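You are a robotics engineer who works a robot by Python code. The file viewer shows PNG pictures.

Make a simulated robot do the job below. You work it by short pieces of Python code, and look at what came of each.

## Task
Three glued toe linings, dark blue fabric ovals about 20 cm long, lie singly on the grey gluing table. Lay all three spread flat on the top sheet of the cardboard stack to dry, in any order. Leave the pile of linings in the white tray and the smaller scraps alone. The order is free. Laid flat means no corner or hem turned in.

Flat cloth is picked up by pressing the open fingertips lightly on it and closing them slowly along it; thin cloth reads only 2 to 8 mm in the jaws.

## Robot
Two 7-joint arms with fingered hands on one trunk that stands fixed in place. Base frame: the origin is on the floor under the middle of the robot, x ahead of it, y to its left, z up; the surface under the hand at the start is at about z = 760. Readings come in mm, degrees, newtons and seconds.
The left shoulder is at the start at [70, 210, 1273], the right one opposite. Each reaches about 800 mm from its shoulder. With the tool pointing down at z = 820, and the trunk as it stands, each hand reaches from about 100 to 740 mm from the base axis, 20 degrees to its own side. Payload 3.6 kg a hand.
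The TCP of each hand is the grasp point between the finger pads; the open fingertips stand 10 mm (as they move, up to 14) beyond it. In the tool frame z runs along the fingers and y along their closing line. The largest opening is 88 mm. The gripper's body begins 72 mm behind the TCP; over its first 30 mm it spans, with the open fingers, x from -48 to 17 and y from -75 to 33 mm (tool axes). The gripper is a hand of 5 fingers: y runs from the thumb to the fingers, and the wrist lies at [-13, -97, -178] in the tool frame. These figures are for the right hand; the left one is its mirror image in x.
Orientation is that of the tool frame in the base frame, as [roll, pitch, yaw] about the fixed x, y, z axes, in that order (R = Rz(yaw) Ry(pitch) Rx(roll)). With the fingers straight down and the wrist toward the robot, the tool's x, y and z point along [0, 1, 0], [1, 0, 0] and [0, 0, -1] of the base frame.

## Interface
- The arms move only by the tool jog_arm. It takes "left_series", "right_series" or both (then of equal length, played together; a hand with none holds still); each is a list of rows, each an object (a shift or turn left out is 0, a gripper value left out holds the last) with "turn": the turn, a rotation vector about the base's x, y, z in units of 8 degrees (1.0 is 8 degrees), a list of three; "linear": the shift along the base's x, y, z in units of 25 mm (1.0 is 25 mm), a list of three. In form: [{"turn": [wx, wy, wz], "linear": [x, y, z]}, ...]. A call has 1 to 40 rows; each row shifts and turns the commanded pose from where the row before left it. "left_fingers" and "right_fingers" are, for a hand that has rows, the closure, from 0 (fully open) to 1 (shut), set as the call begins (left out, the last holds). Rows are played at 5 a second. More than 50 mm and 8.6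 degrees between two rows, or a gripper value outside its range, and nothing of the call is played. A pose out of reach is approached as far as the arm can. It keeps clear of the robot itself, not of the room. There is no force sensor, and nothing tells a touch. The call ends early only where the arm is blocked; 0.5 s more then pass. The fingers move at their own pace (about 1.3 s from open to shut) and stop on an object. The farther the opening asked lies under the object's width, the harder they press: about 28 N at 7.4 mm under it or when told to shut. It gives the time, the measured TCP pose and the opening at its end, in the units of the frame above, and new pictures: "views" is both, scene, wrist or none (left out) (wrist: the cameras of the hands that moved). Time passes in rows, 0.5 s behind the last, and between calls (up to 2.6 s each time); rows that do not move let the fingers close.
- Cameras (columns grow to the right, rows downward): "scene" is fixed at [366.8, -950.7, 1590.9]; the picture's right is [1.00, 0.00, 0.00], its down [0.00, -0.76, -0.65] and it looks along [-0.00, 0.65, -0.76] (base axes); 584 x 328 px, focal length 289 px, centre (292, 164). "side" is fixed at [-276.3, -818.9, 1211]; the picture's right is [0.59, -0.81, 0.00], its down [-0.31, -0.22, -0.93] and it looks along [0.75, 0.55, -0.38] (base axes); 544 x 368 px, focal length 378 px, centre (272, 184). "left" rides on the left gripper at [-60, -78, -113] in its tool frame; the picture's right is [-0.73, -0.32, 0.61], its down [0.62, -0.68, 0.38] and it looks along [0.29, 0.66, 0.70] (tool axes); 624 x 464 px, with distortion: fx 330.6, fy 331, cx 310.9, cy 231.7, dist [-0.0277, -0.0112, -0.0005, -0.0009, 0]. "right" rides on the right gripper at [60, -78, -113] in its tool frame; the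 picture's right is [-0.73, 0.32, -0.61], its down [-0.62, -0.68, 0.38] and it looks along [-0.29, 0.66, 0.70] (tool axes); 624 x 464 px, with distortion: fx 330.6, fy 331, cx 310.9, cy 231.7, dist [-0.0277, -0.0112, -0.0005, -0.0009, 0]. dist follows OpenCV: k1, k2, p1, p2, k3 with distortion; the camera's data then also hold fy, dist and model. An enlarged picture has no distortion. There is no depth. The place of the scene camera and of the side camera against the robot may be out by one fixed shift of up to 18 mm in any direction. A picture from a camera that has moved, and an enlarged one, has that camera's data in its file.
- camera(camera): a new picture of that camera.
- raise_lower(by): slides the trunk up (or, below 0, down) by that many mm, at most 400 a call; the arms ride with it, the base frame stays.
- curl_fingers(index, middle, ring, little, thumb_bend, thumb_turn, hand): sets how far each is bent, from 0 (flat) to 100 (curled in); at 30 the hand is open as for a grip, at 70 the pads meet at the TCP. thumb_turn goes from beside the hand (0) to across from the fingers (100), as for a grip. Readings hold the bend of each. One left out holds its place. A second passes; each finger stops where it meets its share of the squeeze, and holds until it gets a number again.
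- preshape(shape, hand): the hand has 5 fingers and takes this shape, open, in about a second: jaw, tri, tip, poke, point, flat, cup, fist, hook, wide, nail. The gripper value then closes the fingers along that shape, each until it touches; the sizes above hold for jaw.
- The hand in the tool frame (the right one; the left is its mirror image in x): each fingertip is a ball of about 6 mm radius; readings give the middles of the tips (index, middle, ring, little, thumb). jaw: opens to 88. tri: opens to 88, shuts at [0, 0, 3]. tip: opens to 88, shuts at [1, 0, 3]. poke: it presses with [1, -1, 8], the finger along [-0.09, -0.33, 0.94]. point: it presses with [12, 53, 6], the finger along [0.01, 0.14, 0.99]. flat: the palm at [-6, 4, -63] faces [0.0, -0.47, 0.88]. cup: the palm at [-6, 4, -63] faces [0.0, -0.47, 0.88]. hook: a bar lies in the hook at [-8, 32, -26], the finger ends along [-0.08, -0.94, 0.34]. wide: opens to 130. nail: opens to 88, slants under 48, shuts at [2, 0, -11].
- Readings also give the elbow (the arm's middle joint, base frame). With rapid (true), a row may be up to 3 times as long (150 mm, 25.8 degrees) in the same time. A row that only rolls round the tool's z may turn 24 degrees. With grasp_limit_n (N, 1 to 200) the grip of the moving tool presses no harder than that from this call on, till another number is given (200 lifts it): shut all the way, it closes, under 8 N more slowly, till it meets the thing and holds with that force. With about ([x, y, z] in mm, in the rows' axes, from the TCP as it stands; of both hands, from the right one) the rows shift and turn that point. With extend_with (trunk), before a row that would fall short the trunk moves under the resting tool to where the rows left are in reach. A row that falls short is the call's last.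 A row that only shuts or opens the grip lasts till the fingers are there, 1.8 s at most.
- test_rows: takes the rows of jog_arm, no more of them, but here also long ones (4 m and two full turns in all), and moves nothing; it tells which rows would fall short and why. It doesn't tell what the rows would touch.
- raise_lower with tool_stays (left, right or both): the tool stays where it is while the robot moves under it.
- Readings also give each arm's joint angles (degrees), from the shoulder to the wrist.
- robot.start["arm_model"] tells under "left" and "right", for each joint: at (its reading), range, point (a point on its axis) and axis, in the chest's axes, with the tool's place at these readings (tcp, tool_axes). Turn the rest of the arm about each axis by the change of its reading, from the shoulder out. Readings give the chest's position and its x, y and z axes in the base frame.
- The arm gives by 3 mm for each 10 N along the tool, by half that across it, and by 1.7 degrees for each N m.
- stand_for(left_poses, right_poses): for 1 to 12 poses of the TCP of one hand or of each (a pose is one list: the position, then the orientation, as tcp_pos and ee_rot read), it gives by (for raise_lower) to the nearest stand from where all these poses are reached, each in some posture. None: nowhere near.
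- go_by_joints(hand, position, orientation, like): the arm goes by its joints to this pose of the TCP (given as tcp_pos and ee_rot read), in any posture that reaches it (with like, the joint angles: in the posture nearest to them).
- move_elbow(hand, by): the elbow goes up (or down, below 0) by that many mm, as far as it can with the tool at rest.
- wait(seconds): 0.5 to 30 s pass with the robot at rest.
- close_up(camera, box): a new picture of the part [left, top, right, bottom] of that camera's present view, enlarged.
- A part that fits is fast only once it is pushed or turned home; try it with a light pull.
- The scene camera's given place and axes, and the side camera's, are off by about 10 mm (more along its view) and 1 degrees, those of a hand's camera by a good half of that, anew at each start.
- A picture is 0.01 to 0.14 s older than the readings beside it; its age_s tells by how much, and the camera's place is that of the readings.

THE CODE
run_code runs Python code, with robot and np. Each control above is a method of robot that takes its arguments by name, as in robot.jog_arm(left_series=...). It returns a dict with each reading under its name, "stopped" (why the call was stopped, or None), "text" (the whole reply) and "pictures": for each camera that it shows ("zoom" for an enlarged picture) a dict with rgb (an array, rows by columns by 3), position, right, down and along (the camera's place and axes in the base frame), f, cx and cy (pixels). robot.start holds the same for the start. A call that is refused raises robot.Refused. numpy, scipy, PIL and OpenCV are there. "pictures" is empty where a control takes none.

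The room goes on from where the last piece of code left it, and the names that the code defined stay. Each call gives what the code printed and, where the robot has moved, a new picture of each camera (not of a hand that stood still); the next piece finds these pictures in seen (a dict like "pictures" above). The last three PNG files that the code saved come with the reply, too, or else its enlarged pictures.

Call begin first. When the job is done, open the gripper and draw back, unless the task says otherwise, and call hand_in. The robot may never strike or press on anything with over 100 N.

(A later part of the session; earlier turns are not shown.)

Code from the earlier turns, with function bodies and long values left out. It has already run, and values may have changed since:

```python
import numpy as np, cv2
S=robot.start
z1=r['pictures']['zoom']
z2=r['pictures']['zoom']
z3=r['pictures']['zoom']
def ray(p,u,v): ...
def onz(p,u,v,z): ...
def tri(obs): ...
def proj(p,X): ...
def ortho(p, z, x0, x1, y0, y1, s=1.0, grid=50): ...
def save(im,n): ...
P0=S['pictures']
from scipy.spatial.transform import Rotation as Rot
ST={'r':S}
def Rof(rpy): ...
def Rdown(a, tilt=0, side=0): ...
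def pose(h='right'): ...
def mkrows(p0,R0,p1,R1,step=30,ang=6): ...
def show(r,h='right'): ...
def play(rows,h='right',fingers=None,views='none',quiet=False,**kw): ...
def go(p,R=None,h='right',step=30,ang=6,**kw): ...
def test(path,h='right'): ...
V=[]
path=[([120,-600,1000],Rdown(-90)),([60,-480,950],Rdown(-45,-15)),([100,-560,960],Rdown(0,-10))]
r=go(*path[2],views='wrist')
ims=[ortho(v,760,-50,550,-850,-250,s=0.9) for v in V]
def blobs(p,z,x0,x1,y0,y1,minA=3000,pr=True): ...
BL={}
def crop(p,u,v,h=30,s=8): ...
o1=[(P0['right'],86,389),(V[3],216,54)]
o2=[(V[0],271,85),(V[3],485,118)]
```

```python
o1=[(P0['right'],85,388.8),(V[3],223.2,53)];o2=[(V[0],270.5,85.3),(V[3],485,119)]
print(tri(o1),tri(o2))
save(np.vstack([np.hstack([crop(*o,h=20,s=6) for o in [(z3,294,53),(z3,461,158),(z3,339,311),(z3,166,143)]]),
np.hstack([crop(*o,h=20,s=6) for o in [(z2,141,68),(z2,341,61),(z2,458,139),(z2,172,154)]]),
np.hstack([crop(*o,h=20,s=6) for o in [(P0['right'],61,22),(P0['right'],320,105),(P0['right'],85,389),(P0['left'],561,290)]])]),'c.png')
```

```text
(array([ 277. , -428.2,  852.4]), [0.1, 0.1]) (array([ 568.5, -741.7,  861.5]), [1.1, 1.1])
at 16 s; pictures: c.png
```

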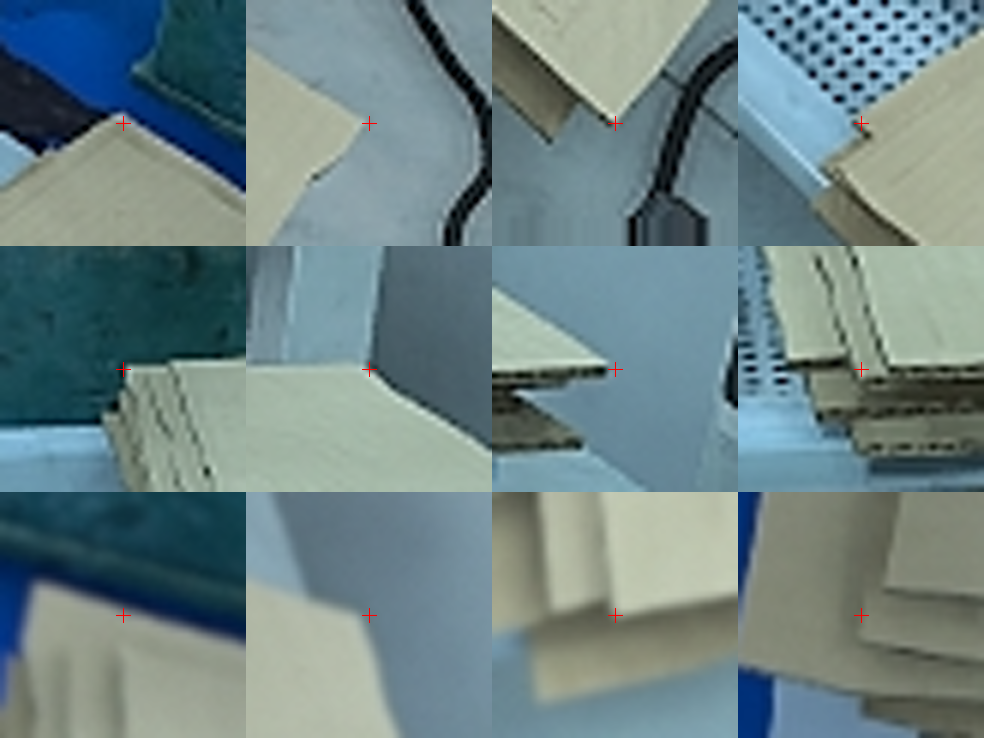

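```python
path=[([230,-520,1020],Rdown(0,0)),([400,-520,1020],Rdown(25,-5)),([470,-380,1030],Rdown(-30,-5))]
test(path)
go(*path[0])
r=go(*path[1],views='wrist'); V.append(r['pictures']['right']); save(V[-1]['rgb'],'v4.png')
TIP={}
for c in [0,0.1,0.2,0.3,0.4,0.5,0.6,0.7,0.8,0.9,1.0]:
    r=play([{'linear':[0,0,0]}]*2,fingers=c,quiet=True); TIP[c]=np.array(r['right_fingertips'])
    print(c,r['right_width'],r['right_bend'],r['right_fingertips'],r['right_tcp_pos'])
r=go(*path[2],fingers=0,views='wrist'); V.append(r['pictures']['right'])
```

```text
every row is in reach
right fingertips at the last pose, as now bent (base frame): [[515.0, -401.0, 1023.0], [508.0, -414.0, 1022.0], [502.0, -426.0, 1025.0], [495.0, -437.0, 1042.0], [427.0, -356.0, 1032.0]]
t 17.5 right [228.8, -520.7, 1020.7] [179.7, 0.3, 90.0] w 87.7 J [36.4, 132.1, -89.4, 123.0, 3.3, 8.8, 86.9] elb [-39.7, -458.6, 1427.2] chest [0.2, -0.5, 1276.0] stopped None
t 19.3 right [402.6, -522.6, 1019.5] [-174.8, -0.4, 114.7] w 87.7 J [-12.9, 117.7, -32.3, 94.4, -12.1, 28.7, 104.8] elb [122.6, -486.2, 1398.9] chest [2.5, -1.3, 1273.3] stopped None
0 87.7 [30.0, 30.0, 30.0, 30.0, 30.0, 97.0] [[5.5, 49.6, 1.5], [-9.0, 49.1, 2.9], [-23.1, 50.0, -0.5], [-36.2, 48.8, -16.0], [-0.1, -49.9, 0.8]] [402.8, -522.6, 1020.1]
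0.1 80.3 [34.0, 34.0, 34.0, 37.0, 32.0, 98.0] [[5.2, 42.2, 3.9], [-9.6, 45.7, 3.5], [-23.8, 46.3, 0.0], [-35.6, 43.2, -13.0], [0.3, -44.6, 3.0]] [402.7, -522.6, 1020.1]
0.2 75.0 [36.0, 38.0, 38.0, 38.0, 37.0, 98.0] [[4.4, 39.8, 5.4], [-8.2, 42.7, 2.8], [-23.4, 41.4, 0.6], [-36.7, 42.1, -12.5], [0.0, -41.1, 3.4]] [402.7, -522.6, 1020.1]
0.3 60.9 [41.0, 42.0, 42.0, 43.0, 44.0, 99.0] [[5.0, 38.1, 4.3], [-8.4, 37.9, 3.0], [-22.6, 37.8, 0.0], [-36.1, 38.4, -11.6], [0.6, -37.4, 1.9]] [402.7, -522.6, 1020.2]
0.4 52.5 [46.0, 46.0, 46.0, 46.0, 46.0, 100.0] [[4.7, 32.6, 4.3], [-9.0, 31.6, 2.5], [-22.7, 33.1, -0.6], [-36.0, 34.1, -11.3], [-0.1, -32.4, 1.8]] [402.7, -522.6, 1020.1]
0.5 43.4 [50.0, 50.0, 50.0, 50.0, 50.0, 100.0] [[4.8, 27.8, 3.2], [-9.2, 28.8, 2.9], [-23.2, 28.3, -0.3], [-36.9, 30.5, -11.1], [0.2, -27.6, 2.1]] [402.7, -522.6, 1020.1]
0.6 35.4 [55.0, 55.0, 54.0, 54.0, 53.0, 100.0] [[5.0, 23.0, 3.1], [-9.4, 23.5, 3.0], [-23.2, 24.1, 0.4], [-36.3, 25.4, -11.3], [-0.3, -23.5, 1.8]] [402.7, -522.6, 1020.1]
0.7 25.6 [59.0, 58.0, 58.0, 58.0, 58.0, 100.0] [[5.3, 18.2, 3.4], [-9.1, 18.7, 2.3], [-22.8, 19.9, 0.3], [-34.8, 20.9, -10.9], [0.5, -17.7, 2.7]] [402.7, -522.6, 1020.1]
0.8 16.2 [62.0, 62.0, 62.0, 62.0, 63.0, 100.0] [[4.8, 15.3, 3.6], [-8.7, 15.4, 3.1], [-23.3, 15.0, -0.3], [-36.9, 17.5, -10.5], [-0.6, -14.1, 1.3]] [402.7, -522.6, 1020.1]
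0.9 9.8 [67.0, 66.0, 66.0, 66.0, 65.0, 100.0] [[4.6, 10.1, 2.6], [-9.0, 10.0, 3.3], [-23.2, 9.8, 0.2], [-35.8, 13.4, -10.8], [-0.2, -11.2, 2.1]] [402.7, -522.6, 1020.1]
1.0 0.0 [72.0, 73.0, 71.0, 71.0, 76.0, 100.0] [[5.7, -0.2, 1.4], [-10.0, -1.8, 0.9], [-23.1, 2.5, 0.5], [-36.0, 4.0, -10.2], [-1.0, 9.8, -4.2]] [402.7, -522.6, 1020.1]
t 34.3 right [468.7, -377.2, 1029.0] [-175.2, 0.1, 60.3] w 83.4 J [-35.2, 146.4, -7.5, 119.6, 50.8, -25.9, 122.1] elb [239.7, -383.6, 1464.4] chest [2.7, 0.5, 1275.2] stopped None
at 34 s; pictures: scene, right, side, v4.png
```

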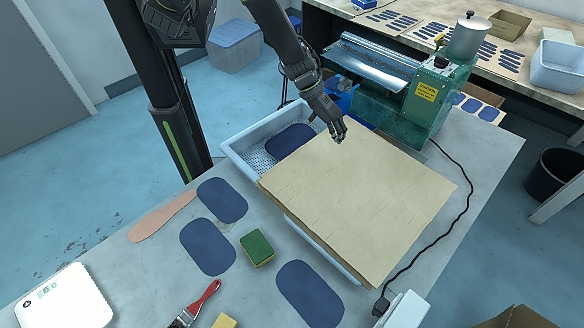

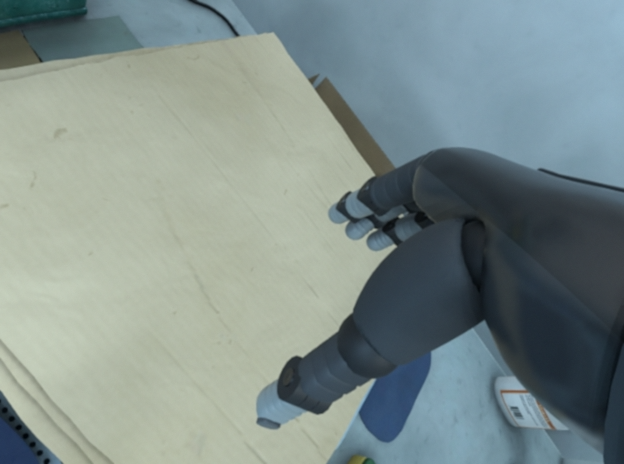

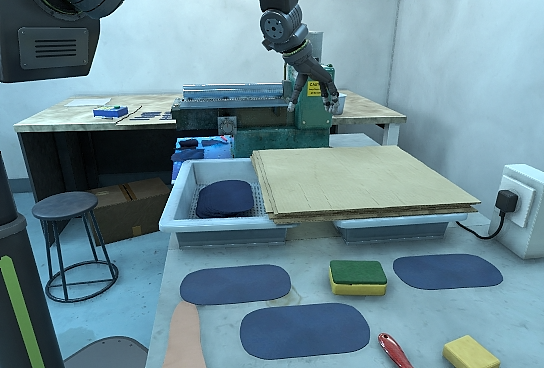

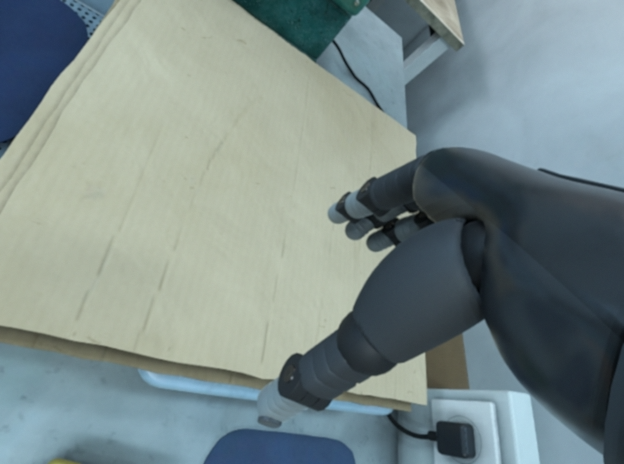

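```python
from scipy.optimize import least_squares
def sub(p,u,v,w=4):
    g=cv2.cvtColor(np.ascontiguousarray(p['rgb']),cv2.COLOR_RGB2GRAY)
    c=cv2.cornerSubPix(g,np.array([[[u,v]]],np.float32),(w,w),(-1,-1),(3,30,0.01))[0,0]
    return float(c[0]),float(c[1])
cand=[(V[4],426.5,404.5),(V[4],415,135),(V[5],274,32.5),(V[4],143,0)]
save(np.hstack([crop(*o,h=20,s=6) for o in cand]),'c.png')
OBS={'K1':[('w',P0['right'],84.5,388.5),('w',V[3],223.2,53),('side',z2,176.5,153.3)],
'K2':[('w',V[0],270.5,85.3),('w',V[3],485,119),('w',V[4],426.5,404.5),('scene',z3,339,311),('side',z2,456.8,138.3)],
'K3':[('w',P0['right'],318.7,104.7),('w',V[4],415,135),('w',V[5],274,32.5),('scene',z3,460,158),('side',z2,341,60.3)],
'K4':[('w',P0['right'],61,27.3),('side',z2,148.7,66.5)]}
def cen(n,p,i): 
    u,v=proj(p,list(BL[n][i]['c'])+[761])[0]; return (p,u,v)
OBS['C']=[('w',)+cen('v0',V[0],0),('scene',)+cen('scene',P0['scene'],0),('side',)+cen('side',P0['side'],0)]
OBS['B']=[('w',)+cen('v3',V[3],0),('scene',)+cen('scene',P0['scene'],1),('side',)+cen('side',P0['side'],1)]
OBS['A']=[('w',)+cen('v2',V[2],2),('scene',)+cen('scene',P0['scene'],2),('side',)+cen('side',P0['side'],2)]
OBS['hole']=[('w',V[1],184.5,247),('scene',z1,209,239)]
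def corr(p,d):
    M=np.stack([p['right'],p['down'],p['along']],1)
    M2=M@Rot.from_rotvec(d[3:],degrees=True).as_matrix()
    q=dict(p);q['position']=p['position']+M@d[:3];q['right'],q['down'],q['along']=M2.T
    return q
names=list(OBS)
X0=np.array([tri([o[1:] for o in OBS[n]])[0] for n in names])
def res(x):
    D={'w':x[:6],'scene':x[6:12],'side':x[12:18]};X=x[18:].reshape(-1,3);r=[]
    for n,Xi in zip(names,X):
        for k,p,u,v in OBS[n]: r+=list((proj(corr(p,D[k]),Xi)[0]-[u,v])/0.8)
        if n in 'ABC': r.append((Xi[2]-761)/2)
    r+=list(x[:6]/[3,3,3,.4,.4,.4])+list(x[6:12]/[14,14,14,.8,.8,.8])+list(x[12:18]/[14,14,14,.8,.8,.8])
    return np.array(r)
sol=least_squares(res,np.r_[np.zeros(18),X0.ravel()])
print(sol.x[:18].reshape(3,6).round(2)); XS=dict(zip(names,sol.x[18:].reshape(-1,3)))
for n in names: print(n,XS[n].round(1))
print(sol.fun.round(1))
```

```text
[[-3.440e+00  2.060e+00 -2.740e+00  1.600e-01 -1.700e-01  2.300e-01]
 [ 1.100e-01  5.510e+00  4.090e+00 -9.100e-01  6.300e-01  4.500e-01]
 [-1.200e+00  1.674e+01 -3.150e+00  1.000e-02 -3.500e-01 -3.800e-01]]
K1 [ 273.  -424.2  852.9]
K2 [ 575.2 -744.1  856.1]
K3 [ 882.9 -447.3  858. ]
K4 [ 584.4 -123.7  854.5]
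C [ 417.6 -726.1  762.2]
B [ 119.8 -586.8  761.2]
A [ 141.9 -422.6  760.4]
hole [ 168.6 -700.2  772. ]
[ 0.8  0.5 -0.8 -0.9  0.3  0.8  0.8  0.2  1.1  0.2 -1.2 -1.1 -0.2 -0.3
  0.7  0.1  0.5  1.7  0.5  0.9 -0.6 -1.  -0.1  0.1 -1.3 -0.5 -0.4 -0.
  0.8  0.  -0.1  0.5  0.8  0.3 -0.1  0.1  0.6 -0.   0.3  0.8  0.2 -0.2
 -0.1  0.1  0.3  0.3  1.3 -0.2 -0.4 -0.5 -0.3 -0.8 -0.3 -1.   0.1 -1.1
  0.7 -0.9  0.4 -0.4  0.6  0.   0.4  0.3 -1.1  0.8  0.6 -0.1  1.2 -0.2
  0.  -0.4 -0.5]
at 34 s; pictures: c.png
```

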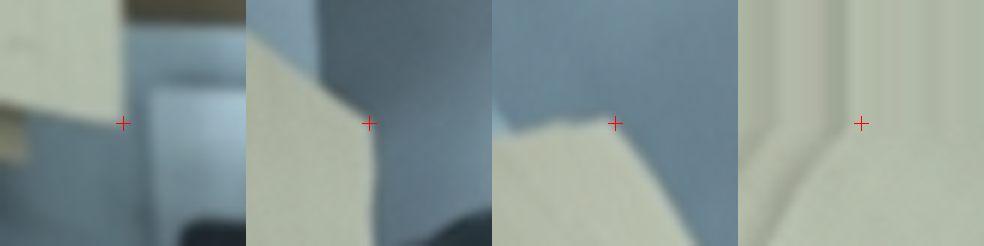

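```python
DC={'right':sol.x[:6],'scene':sol.x[6:12],'side':sol.x[12:18]}
def cam(n): 
    r=robot.camera(camera=n); return corr(r['pictures'][n],DC[n])
def zoom(n,X,half=130):
    # enlarged, corrected picture around base point X
    if n=='right': p=cam('right')
    else: p=corr(P0[n],DC[n])
    u,v=proj(p,X)[0]; H,W=p['rgb'].shape[:2]
    dep=(np.array(X)-p['position'])@p['along']; hw=half*p['f']/dep; hh=hw*H/W
    u=min(max(u,hw),W-hw);v=min(max(v,hh),H-hh)
    r=robot.close_up(camera=n,box=[float(u-hw),float(v-hh),float(u+hw),float(v+hh)])
    return corr(r['pictures']['zoom'],DC[n])
def E(a): return np.array([np.cos(np.radians(a)),np.sin(np.radians(a))])
go([330,-520,1020],Rdown(-40))
r=robot.raise_lower(by=-100,tool_stays='right'); ST['r']=r; show(r); show(r,'left')
cB=np.array([121.,-588]); aB=-47
g=cB-(103-45)*E(aB); print(g)
test([([200,-560,960],Rdown(aB)),([*g,880],Rdown(aB)),([*g,768],Rdown(aB))])
```

```text
t 36.4 right [330.7, -522.5, 1020.2] [-179.7, -0.1, 50.0] w 83.4 J [3.7, 126.5, -52.4, 126.2, 28.2, -28.2, 116.6] elb [77.7, -470.0, 1438.3] chest [2.6, -1.0, 1273.4] stopped None
t 38.5 right [331.1, -522.3, 1020.8] [-179.6, 0.0, 49.8] w 83.4 J [4.5, 146.9, -49.8, 127.9, 56.2, -14.0, 99.4] elb [67.3, -399.2, 1421.0] chest [2.1, -0.2, 1175.0] stopped None
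t 38.5 left [455.2, 378.7, 1202.6] [163.1, -0.3, 105.4] w 87.6 J [169.5, 84.2, -136.6, 125.3, -109.4, 80.5, -127.0] elb [100.4, 510.9, 1223.9] chest [2.1, -0.2, 1175.0] stopped None
[  81.44409512 -545.58148531]
every row is in reach
right fingertips at the last pose, as now bent (base frame): [[118.0, -578.0, 766.0], [107.0, -588.0, 765.0], [98.0, -598.0, 768.0], [85.0, -603.0, 783.0], [45.0, -508.0, 766.0]]
at 39 s; pictures: scene, right, left, side
```

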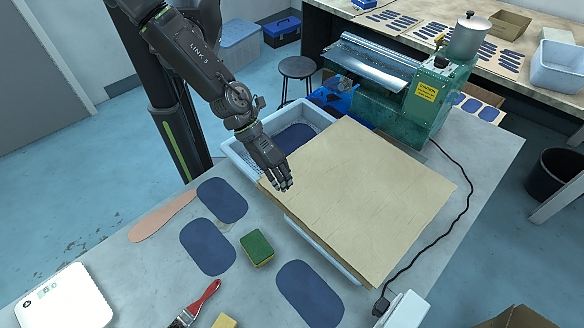

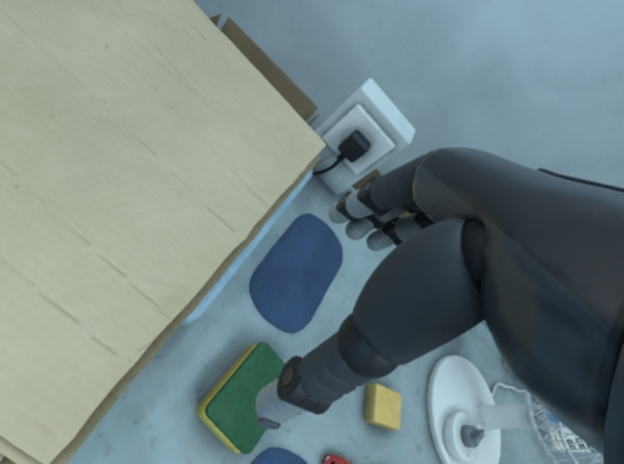

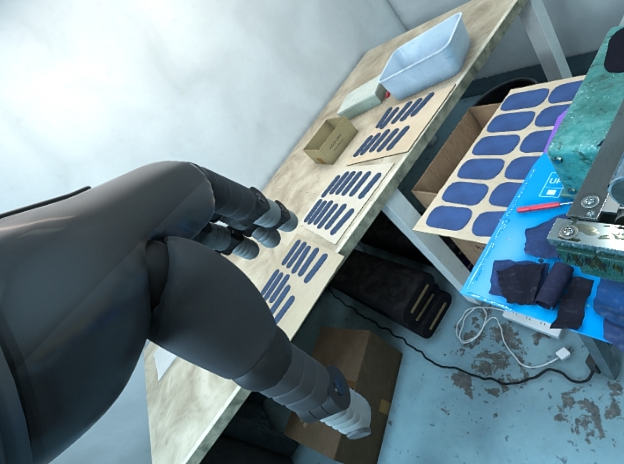

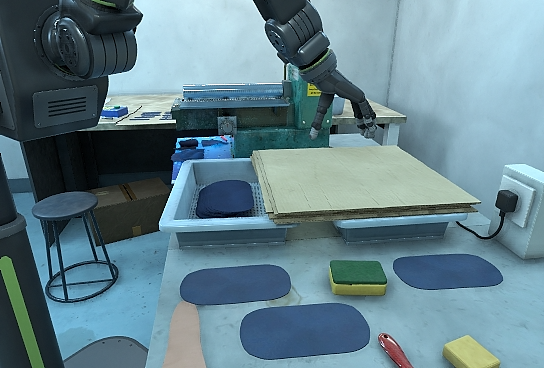

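```python
go([200,-560,960],Rdown(aB),fingers=0.35,grasp_limit_n=12)
go([*g,880],Rdown(aB))
go([*g,790],Rdown(aB),step=20)
r=go([*g,785],Rdown(aB),step=10,views='wrist')
def tips(h='right'):
    p,R=pose(h); return (p+R.apply(np.array(ST['r'][h+'_fingertips']))).round(1)
print(tips())
w=corr(r['pictures']['right'],DC['right'])
im=w['rgb'].copy()
for t in tips():
    u,v=proj(w,t)[0]; cv2.circle(im,(int(u),int(v)),3,(255,0,0),1)
    u,v=proj(w,[t[0],t[1],761])[0]; cv2.circle(im,(int(u),int(v)),3,(255,255,0),1)
save(im,'w.png')
z=zoom('side',[*cB,790],150); save(z['rgb'],'s.png')
save(ortho(w,761,-20,260,-720,-440,2.0,20),'o.png')
```

```text
t 40.1 right [196.6, -558.2, 960.8] [179.5, -0.3, 43.2] w 57.0 J [37.2, 141.9, -86.2, 132.8, 35.5, -20.7, 94.1] elb [-63.8, -421.4, 1351.6] chest [2.3, -0.4, 1173.9] stopped None
t 42.4 right [85.2, -547.7, 881.3] [179.9, 0.3, 43.0] w 57.0 J [56.3, 146.7, -118.4, 130.6, 0.9, -16.2, 103.1] elb [-140.0, -398.0, 1296.1] chest [0.3, -0.4, 1172.1] stopped None
t 43.9 right [80.1, -547.4, 788.3] [179.8, 0.2, 43.0] w 57.0 J [77.4, 141.3, -137.1, 119.9, -7.8, -20.2, 99.7] elb [-155.8, -417.7, 1203.7] chest [0.2, -0.5, 1172.1] stopped None
t 44.5 right [80.8, -545.5, 783.4] [-179.6, -0.2, 42.7] w 57.0 J [77.9, 140.7, -137.7, 119.7, -7.3, -20.6, 100.0] elb [-156.3, -418.5, 1199.2] chest [0.3, -0.5, 1172.1] stopped None
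[[ 107.5 -568.4  779.5]
 [  97.8 -577.7  780.4]
 [  88.7 -587.6  782.8]
 [  79.1 -597.3  795. ]
 [  57.1 -519.8  782.3]]
at 44 s; pictures: scene, right, side, w.png, s.png, o.png
```

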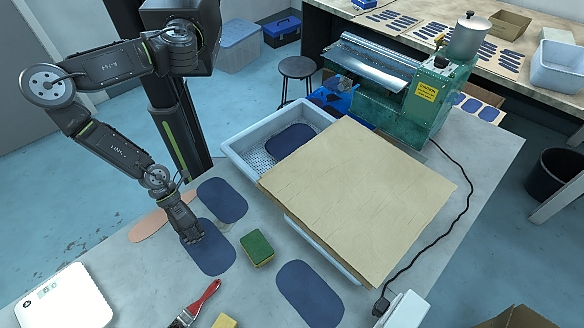

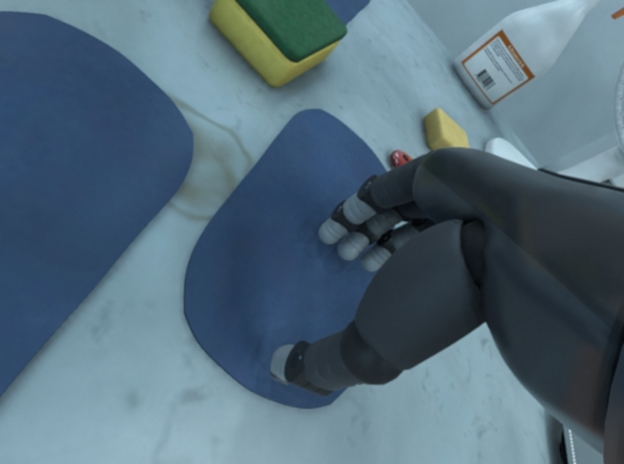

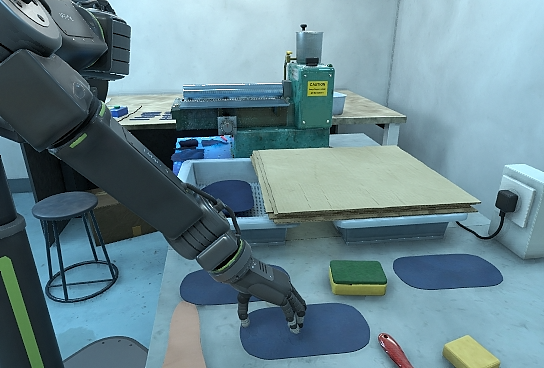

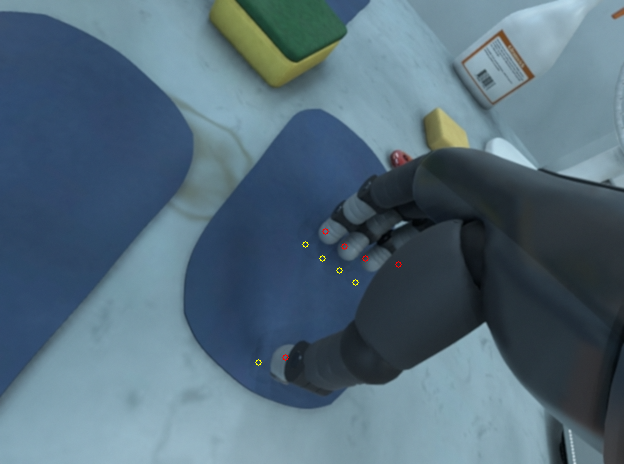

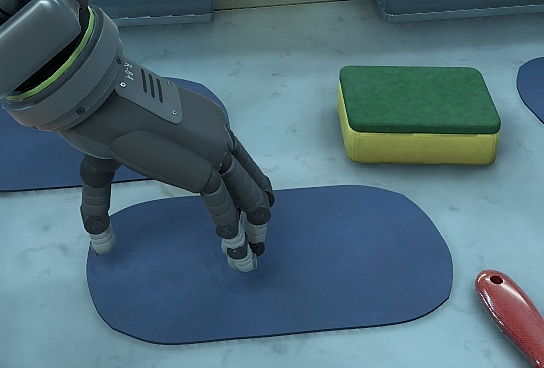

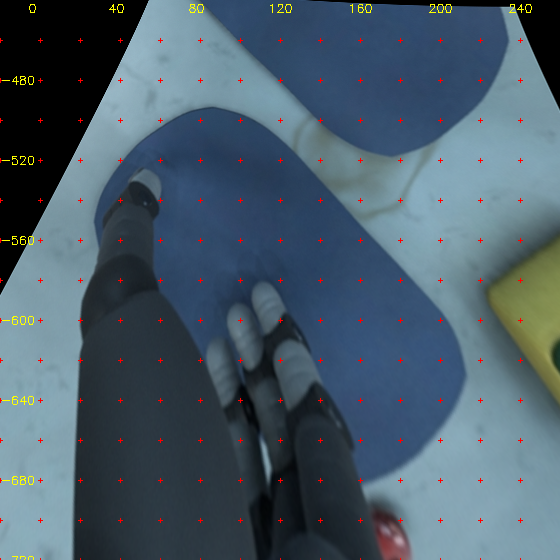

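```python
def nudge(d,n=1,**kw):
    return play([{'linear':list(map(float,np.array(d)/25/n))} for _ in range(n)],quiet=True,**kw)
def rd(tag=''):
    r=ST['r'];print(tag,r['right_tcp_pos'],r['right_ee_rot'],r['right_width'],r['right_bend'],'tipz',tips()[:,2])
nudge([0.5,-0.5,-6],2);rd(779)
for i in range(5):
    nudge([0,0,-2]);rd(777-2*i)
z=zoom('side',[*g,775],70); save(z['rgb'],'s.png')
```

```text
779 [82.1, -544.8, 778.3] [-179.7, -0.2, 42.6] 57.0 [44.0, 44.0, 44.0, 44.0, 45.0, 99.0] tipz [774.4 775.4 777.7 790.  777.2]
777 [82.5, -544.1, 776.1] [-179.7, -0.2, 42.6] 57.0 [44.0, 44.0, 44.0, 44.0, 45.0, 99.0] tipz [772.2 773.2 775.5 787.8 775. ]
775 [82.1, -543.0, 775.0] [-179.7, -0.2, 42.6] 57.0 [44.0, 44.0, 44.0, 44.0, 45.0, 99.0] tipz [771.1 772.1 774.4 786.7 773.9]
773 [82.1, -543.2, 770.5] [-179.6, -0.3, 42.7] 56.8 [44.0, 44.0, 44.0, 44.0, 45.0, 99.0] tipz [766.6 767.5 769.8 782.1 769.4]
771 [83.0, -544.8, 772.6] [-180.0, -0.1, 42.7] 56.6 [44.0, 44.0, 44.0, 44.0, 45.0, 99.0] tipz [769.5 769.6 772.3 784.5 771.3]
769 [83.1, -544.9, 772.3] [179.8, 0.0, 42.6] 56.4 [44.0, 44.0, 44.0, 44.0, 45.0, 99.0] tipz [769.3 769.4 772.1 784.4 770.9]
at 48 s; pictures: scene, right, side, s.png
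```

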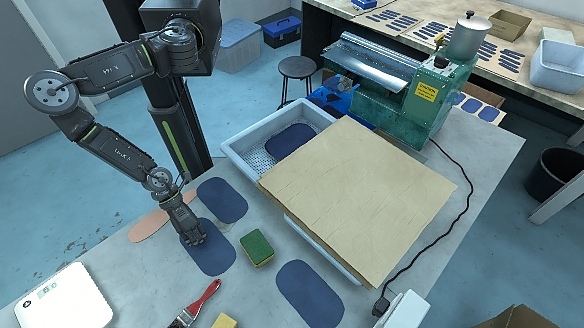

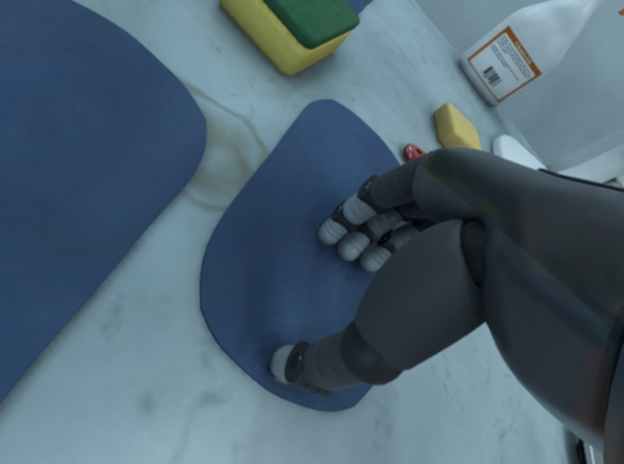

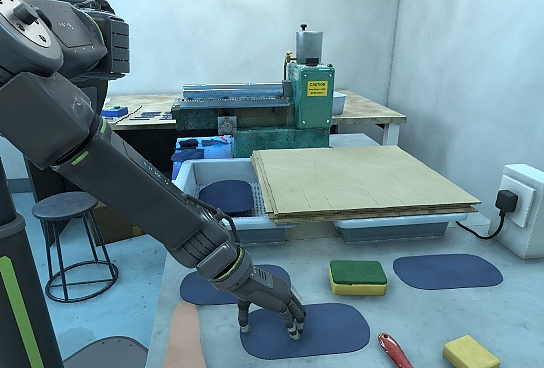

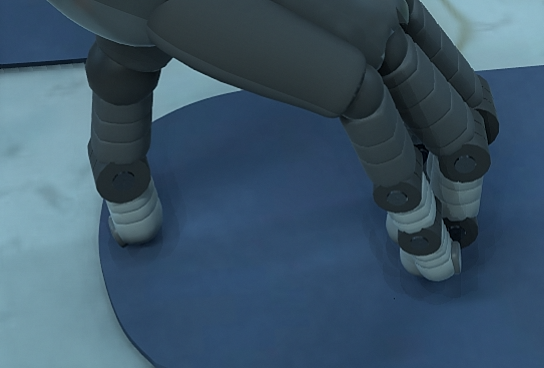

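```python
def fing(c,n=1,**kw): return play([{'linear':[0,0,0]}]*n,fingers=float(c),quiet=True,**kw)
ims=[]
for c in [0.42,0.5,0.58,0.66]:
    fing(c);rd(c)
    if c in (0.5,0.66): ims.append(zoom('side',[*g,775],90)['rgb'])
save(np.vstack(ims),'s.png')
```

```text
0.42 [82.6, -543.5, 770.0] [179.8, -0.2, 42.7] 34.0 [55.0, 54.0, 57.0, 58.0, 58.0, 100.0] tipz [767.  767.1 770.4 779.9 768.6]
0.5 [82.3, -542.7, 771.2] [179.9, -0.2, 42.7] 47.5 [49.0, 49.0, 50.0, 50.0, 47.0, 100.0] tipz [767.5 767.8 771.4 780.9 768.5]
0.58 [82.0, -545.5, 769.0] [-180.0, -0.2, 42.7] 27.4 [62.0, 59.0, 60.0, 60.0, 61.0, 100.0] tipz [767.4 767.2 768.4 778.  768.7]
0.66 [82.7, -543.5, 771.2] [-180.0, -0.3, 42.7] 28.6 [58.0, 57.0, 61.0, 60.0, 59.0, 100.0] tipz [768.9 767.6 770.6 780.1 770.2]
at 54 s; pictures: scene, right, side, s.png
```

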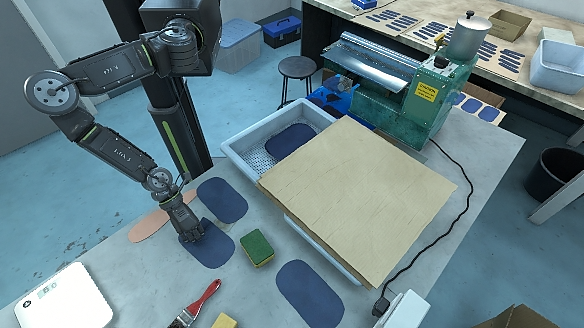

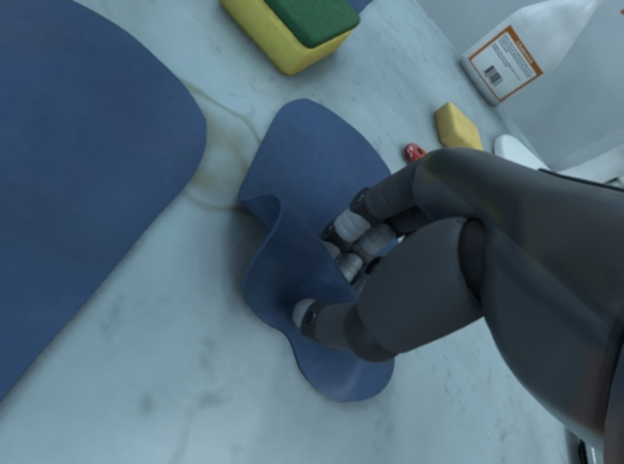

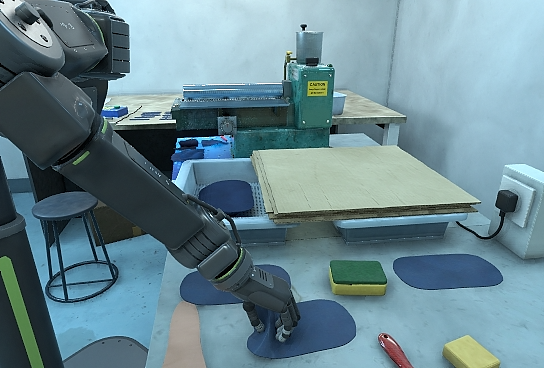

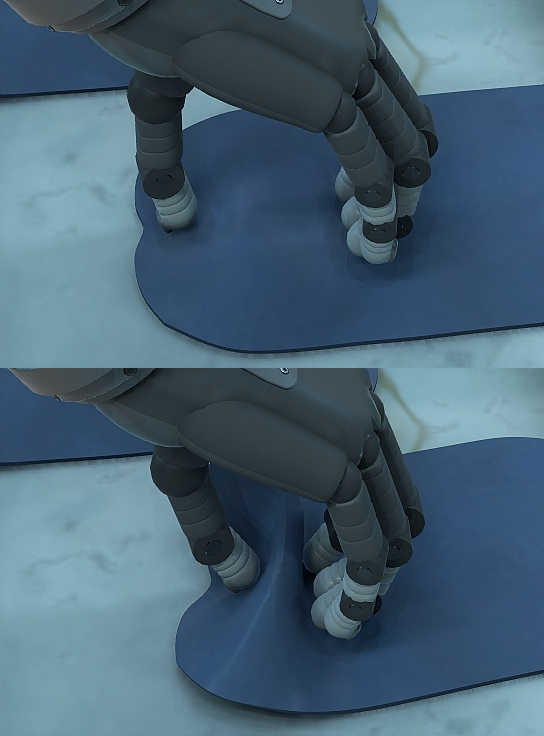

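```python
for c in [0.76,0.86,1.0]:
    fing(c,3);rd(c)
print(ST['r']['right_fingertips'])
save(zoom('side',[*g,775],90)['rgb'],'s.png')
```

```text
0.76 [82.8, -543.7, 771.3] [-180.0, -0.2, 42.7] 22.5 [61.0, 61.0, 60.0, 60.0, 59.0, 100.0] tipz [768.5 768.1 770.7 781.4 768.9]
0.86 [83.3, -544.9, 770.6] [-179.9, -0.3, 42.7] 11.3 [69.0, 68.0, 70.0, 70.0, 66.0, 100.0] tipz [768.8 768.6 769.3 780.3 770.6]
1.0 [83.0, -544.6, 771.0] [-179.9, -0.3, 42.7] 4.5 [70.0, 70.0, 71.0, 71.0, 69.0, 100.0] tipz [767.6 768.9 770.8 780.7 770. ]
[[4.7, 6.7, 3.4], [-10.5, 6.4, 2.0], [-23.2, 2.5, 0.1], [-36.3, 5.6, -9.9], [0.3, -4.7, 1.0]]
at 59 s; pictures: scene, right, side, s.png
```

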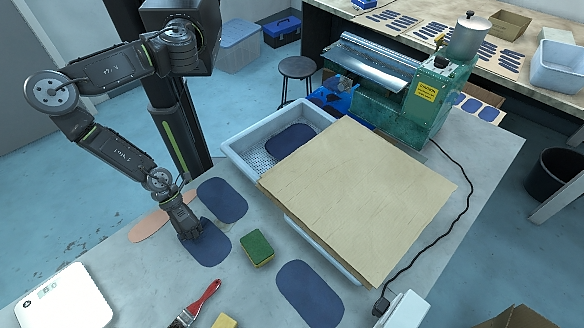

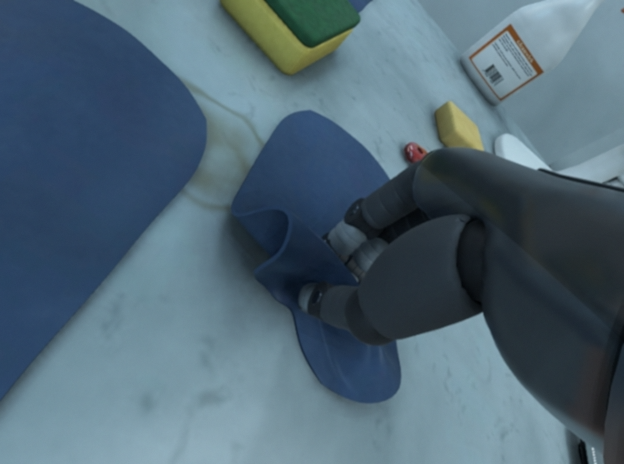

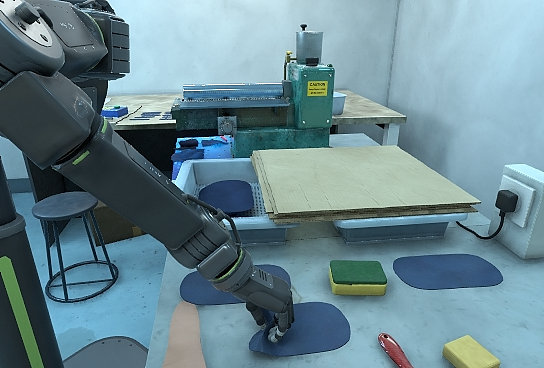

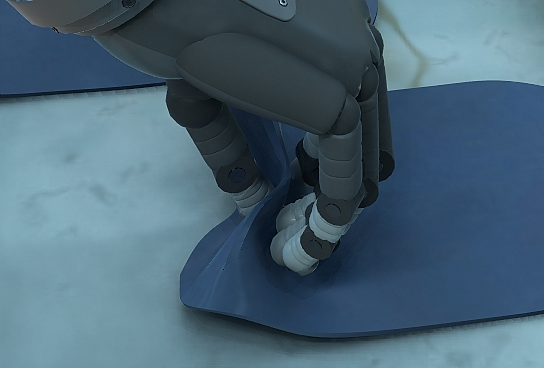

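```python
ims=[]
nudge([0,0,40],8);rd()
ims.append(zoom('side',[*(g+30*E(aB)),800],130)['rgb'])
nudge([20,-20,110],12);rd()
p,_=pose()
ims.append(zoom('side',p+[0,0,-50],160)['rgb'])
save(np.vstack(ims),'s.png')
save(zoom('scene',p+[0,0,-50],200)['rgb'],'t.png')
```

```text
[80.3, -542.6, 806.8] [-179.6, -0.3, 42.7] 4.0 [70.0, 70.0, 71.0, 71.0, 69.0, 100.0] tipz [803.4 803.7 806.9 816.3 805.8]
 [103.2, -566.1, 916.4] [-179.6, -0.3, 42.7] 4.0 [70.0, 70.0, 71.0, 71.0, 69.0, 100.0] tipz [913.  913.3 916.5 925.9 915.4]
at 64 s; pictures: scene, right, side, s.png, t.png
```

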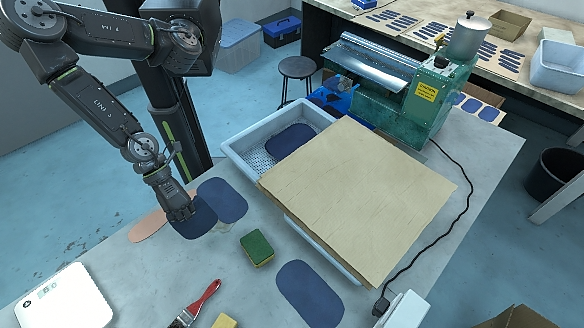

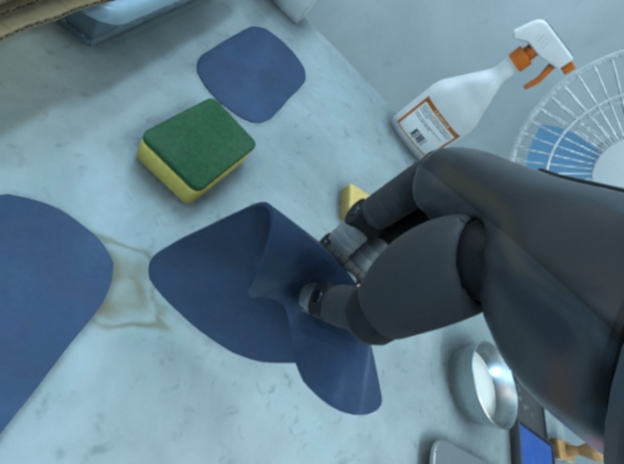

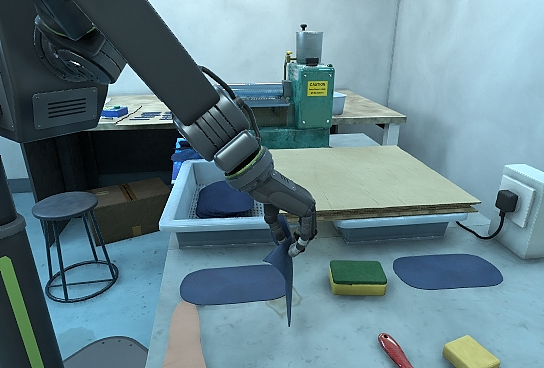

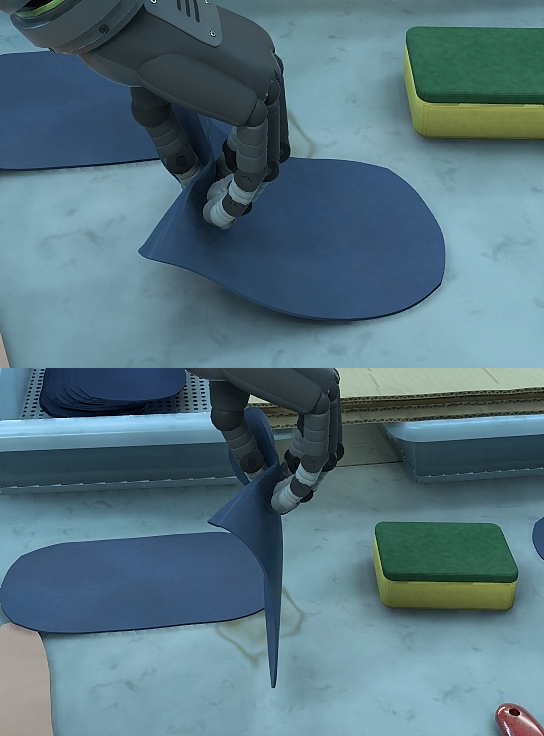

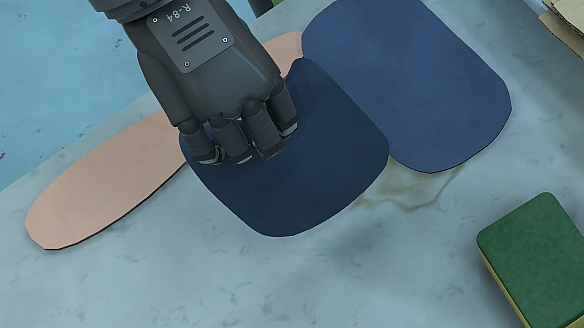

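```python
K1=XS['K1'][:2]; aU=-46.4; eu=E(aU); ev=E(aU+90); ZB=855
def BD(u,v,dz): return np.array([*(K1+u*eu+v*ev),ZB+dz])
def toBD(p): d=np.array(p[:2])-K1; return np.array([d@eu,d@ev]).round(1)
for k in ['K2','K3','K4']: print(k,toBD(XS[k]))
RU=Rdown(aU)
LAY=[(150,148),(125,122),(95,100),(60,72),(30,45),(10,28),(0,20)]
uf=130; vf=350
carry=[([170,-620,1000],RU),([300,-570,1040],RU),([480,-480,1040],RU),(BD(uf+150,vf,170),RU)]
test(carry+[(BD(uf+du,vf,dz),RU) for du,dz in LAY])
uf=100
carry=[([170,-620,1000],RU),([300,-570,1040],RU),([480,-480,1040],RU),(BD(uf+150,vf,170),RU)]
test(carry+[(BD(uf+du,vf,dz),RU) for du,dz in LAY])
```

```text
K2 [440.   -1.8]
K3 [437.3 425.7]
K4 [ -2.9 432.7]
right hand would fall short: row 2, 10, 11, 12, 13, 14, 15, 16, 17 (row 2: joint 2 at its end (1 is at the shoulder); short by 11.0 mm and 0.0 degrees; another posture of the arm reaches the last pose; with extend_with the robot looks for a place from which the rows are in reach)
right fingertips at the last pose, as now bent (base frame): [[623.0, -276.0, 874.0], [612.0, -285.0, 874.0], [600.0, -292.0, 877.0], [592.0, -303.0, 887.0], [612.0, -270.0, 876.0]]
right hand would fall short: row 2, 10, 11, 12, 13, 14, 15, 16, 17 (row 2: joint 2 at its end (1 is at the shoulder); short by 11.0 mm and 0.0 degrees; another posture of the arm reaches the last pose; with extend_with the robot looks for a place from which the rows are in reach)
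right fingertips at the last pose, as now bent (base frame): [[603.0, -255.0, 874.0], [592.0, -264.0, 874.0], [579.0, -271.0, 877.0], [571.0, -281.0, 887.0], [591.0, -249.0, 876.0]]
at 64 s; pictures: scene, side
```

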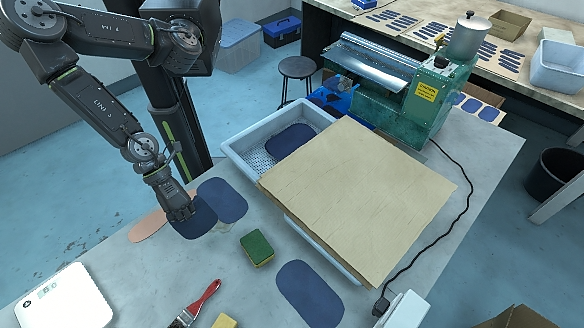

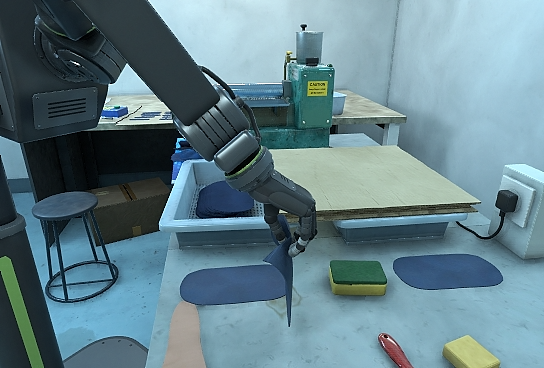

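```python
AM=S['arm_model']['right']
AX=np.array(AM['axis']);PT=np.array(AM['point']);AT=np.array(AM['at']);RG=np.array(AM['range'])
def fk(q):
    R=np.eye(3);t=np.zeros(3);pts=[]
    for i in range(7):
        pts.append(R@PT[i]+t)
        Ri=Rot.from_rotvec(AX[i]/np.linalg.norm(AX[i])*np.radians(q[i]-AT[i])).as_matrix()
        t=R@(PT[i]-Ri@PT[i])+t;R=R@Ri
    return R@np.array(AM['tcp'])+t,R@np.array(AM['tool_axes']).T,np.array(pts)
ch=np.array(ST['r']['chest position']);q0=np.array(ST['r']['right_joint angles'])
print(q0,fk(q0)[0]+ch,pose()[0],fk(q0)[2][3]+ch,ST['r']['right_elbow'])
def ik(p,R,cz,q,ez=None):
    c=np.array([2,0,cz])
    def f(x):
        t,M,pts=fk(x)
        r=list(t+c-p)+list(Rot.from_matrix(M@R.as_matrix().T).as_rotvec(degrees=True)*5)
        if ez is not None: r.append((pts[3][2]+cz-ez)*0.05)
        return np.array(r+list((x-q)*0.002))
    s=least_squares(f,np.clip(q,RG[:,0]+1,RG[:,1]-1),bounds=(RG[:,0],RG[:,1]))
    return s.x,np.linalg.norm(s.fun[:6]),fk(s.x)[2][3]+c
for cz in (1275,1175):
  for nm,p in [('start',BD(250,350,150)),('end',BD(100,350,11))]:
    for q in ([0,120,-40,90,40,-30,110],[70,70,-80,80,-60,60,-10],[90,40,-90,80,-70,60,-50]):
        x,e,el=ik(p,RU,cz,np.array(q,float)); print(cz,nm,x.round(0),round(e,1),el.round(0))
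```

```text
[  47.6  147.  -108.5  130.    10.6  -12.4  102.4] [  99.95225776 -563.40940834  918.37266863] [ 103.2 -566.1  916.4] [-118.18563629 -398.49093077 1330.05540082] [-112.8, -400.0, 1331.1]
1275 start [-66. 147.  28.  74.  81. -42.  96.] 56.8 [ 321. -364. 1360.]
1275 start [  91.   31. -116.   48. -110.   58. -102.] 0.0 [ 346. -344. 1266.]
1275 start [  92.   30. -120.   48. -107.   56. -102.] 0.0 [ 347. -342. 1272.]
1275 end [ 48.  32. -65.  76.  19. -80.  91.] 0.0 [ 280. -351. 1102.]
1275 end [  81.   31. -122.   76. -131.   63.  -63.] 0.0 [ 340. -344. 1220.]
1275 end [  83.   29. -126.   76. -129.   61.  -61.] 0.0 [ 344. -339. 1227.]
1175 start [-66. 147.  41.  63.  86. -56.  80.] 20.8 [ 322. -359. 1265.]
1175 start [ 100.   34. -112.   53. -108.   68. -108.] 0.0 [ 337. -356. 1214.]
1175 start [ 102.   33. -117.   53. -105.   66. -107.] 0.0 [ 337. -353. 1221.]
1175 end [-66. 147.  33.  98.  64. -55. 122.] 41.2 [ 322. -362. 1262.]
1175 end [  92.   38. -117.   88. -126.   73.  -69.] 0.0 [ 328. -375. 1171.]
1175 end [  95.   36. -123.   88. -124.   70.  -67.] 0.0 [ 332. -369. 1185.]
at 64 s; pictures: none, as the robot has not moved
```

```python
def laypath(uf,vf,a,tilt=15):
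    b=BD(uf,vf,0);e=np.array([*E(a),0])
    L=[(140,170,1),(140,146,1),(120,120,1),(92,98,1),(60,72,.7),(30,45,.35),(10,28,.1),(0,20,0)]
    return [(b+du*e+[0,0,dz],Rdown(a,tilt*k)) for du,dz,k in L]
aV=aU+90
pre=[([200,-640,990],Rdown(-35)),([330,-580,1040],Rdown(-10))]
for nm,lp in [('far-left',laypath(225,230,aV)),('near-left',laypath(85,230,aV)),('right',laypath(130,85,aU)),('mid',laypath(130,215,aU))]:
    print(nm); test(pre+lp)
```

```text
far-left
right hand would fall short: row 9, 10, 11, 12, 13, 14, 15, 16 (row 9: joint 1, 2 at its end (1 is at the shoulder); short by 7.0 mm and 1.0 degrees; another posture of the arm reaches the last pose; with extend_with the robot looks for a place from which the rows are in reach)
right fingertips at the last pose, as now bent (base frame): [[595.0, -418.0, 874.0], [604.0, -429.0, 874.0], [610.0, -442.0, 877.0], [621.0, -450.0, 887.0], [589.0, -429.0, 876.0]]
near-left
every row is in reach
right fingertips at the last pose, as now bent (base frame): [[498.0, -316.0, 874.0], [507.0, -327.0, 874.0], [514.0, -340.0, 877.0], [524.0, -348.0, 887.0], [492.0, -328.0, 876.0]]
right
every row is in reach
right fingertips at the last pose, as now bent (base frame): [[431.0, -459.0, 874.0], [420.0, -468.0, 874.0], [407.0, -475.0, 877.0], [399.0, -485.0, 887.0], [420.0, -453.0, 876.0]]
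mid
every row is in reach
right fingertips at the last pose, as now bent (base frame): [[525.0, -370.0, 873.0], [514.0, -379.0, 873.0], [501.0, -385.0, 876.0], [493.0, -396.0, 886.0], [514.0, -364.0, 875.0]]
at 64 s; pictures: scene, side
```

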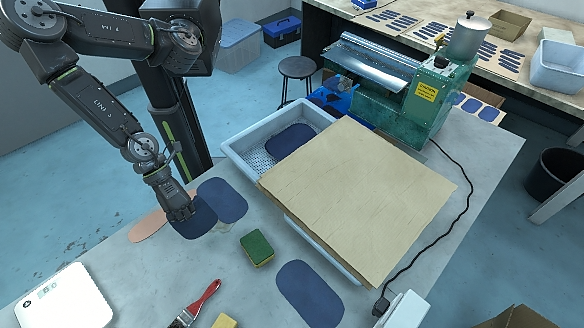

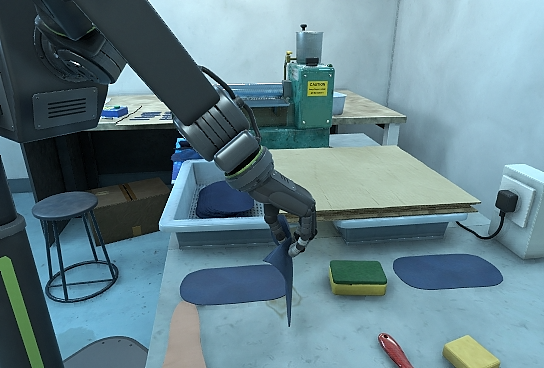

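```python
lp=laypath(225,230,aV)
for cz in (1175,1100):
  for ez in (cz+80,cz+30,cz-20):
    q=np.array([20,90,-40,70,-10,10,100.])
    for i in (0,3,7):
        q,e,el=ik(*lp[i],cz,q,ez); print(cz,ez,i,q.round(0),round(e,1),el.round(0))
```

```text
1175 1255 0 [ 107.   35. -147.   40.   10.   51.  101.] 0.1 [ 324. -372. 1230.]
1175 1255 3 [ 103.   43. -147.   48.   14.   46.   89.] 0.1 [ 305. -404. 1207.]
1175 1255 7 [ 100.   48. -147.   52.   -4.   45.   95.] 0.2 [ 286. -428. 1189.]
1175 1205 0 [ 100.   41. -120.   40.  -19.   52.  111.] 0.0 [ 317. -389. 1205.]
1175 1205 3 [ 103.   43. -145.   48.   11.   46.   91.] 0.0 [ 304. -406. 1205.]
1175 1205 7 [ 100.   48. -147.   51.   -4.   45.   95.] 0.0 [ 286. -427. 1189.]
1175 1155 0 [ 83.  42. -72.  40. -62.  61. 124.] 0.0 [ 315. -393. 1155.]
1175 1155 3 [  86.   51. -100.   48.  -34.   49.  110.] 0.0 [ 285. -428. 1155.]
1175 1155 7 [  87.   55. -116.   51.  -35.   49.  109.] 0.0 [ 266. -445. 1155.]
1100 1180 0 [ 112.   35. -140.   37.   -2.   58.  111.] 0.0 [ 319. -371. 1180.]
1100 1180 3 [ 113.   44. -147.   51.    5.   49.  100.] 0.0 [ 292. -410. 1171.]
1100 1180 7 [ 112.   52. -147.   57.  -16.   49.  106.] 0.0 [ 266. -439. 1153.]
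1100 1130 0 [ 96.  41. -86.  37. -53.  64. 126.] 0.0 [ 318. -387. 1130.]
1100 1130 3 [ 101.   51. -114.   51.  -29.   51.  114.] 0.0 [ 281. -431. 1130.]
1100 1130 7 [ 104.   57. -129.   57.  -33.   52.  114.] 0.0 [ 256. -452. 1130.]
1100 1080 0 [  80.   32.  -25.   37. -105.   81.  129.] 0.0 [ 337. -360. 1080.]
1100 1080 3 [ 82.  52. -73.  51. -60.  60. 125.] 0.0 [ 279. -433. 1080.]
1100 1080 7 [ 83.  60. -88.  57. -61.  61. 124.] 0.0 [ 245. -461. 1080.]
at 64 s; pictures: none, as the robot has not moved
```

```python
go(*pre[0],step=15,ang=3); go(*pre[1],step=15,ang=3); go([450,-520,1040],Rdown(20,10),step=15,ang=3)
r=robot.move_elbow(hand='right',by=-200); ST['r']=r; show(r)
test(lp)
```

```text
t 66.8 right [199.3, -636.8, 992.1] [-180.0, 0.0, 55.0] w 3.2 J [22.3, 140.9, -83.1, 111.7, 19.6, 9.0, 106.7] elb [-11.9, -427.9, 1378.5] chest [0.5, -1.1, 1173.1] stopped None
t 70.0 right [331.2, -580.8, 1040.0] [179.9, 0.3, 80.0] w 3.0 J [7.6, 140.9, -58.3, 107.2, 13.0, 20.8, 110.5] elb [56.7, -421.3, 1396.3] chest [0.7, -0.9, 1173.0] stopped None
t 73.5 right [449.2, -520.5, 1039.9] [170.1, -0.4, 110.3] w 2.9 J [0.5, 123.8, -34.8, 93.8, 3.7, 32.8, 100.4] elb [90.7, -475.8, 1329.9] chest [1.2, -0.1, 1174.6] stopped None
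t 76.2 right [448.4, -519.6, 1039.2] [170.2, -0.4, 110.3] w 2.9 J [91.7, 99.5, -85.3, 93.8, -66.7, 54.9, 148.0] elb [47.4, -519.6, 1165.6] chest [1.4, -0.3, 1164.8] stopped None
every row is in reach
right fingertips at the last pose, as now bent (base frame): [[597.0, -420.0, 873.0], [604.0, -432.0, 874.0], [612.0, -445.0, 876.0], [622.0, -453.0, 886.0], [591.0, -431.0, 875.0]]
at 76 s; pictures: scene, right, side
```

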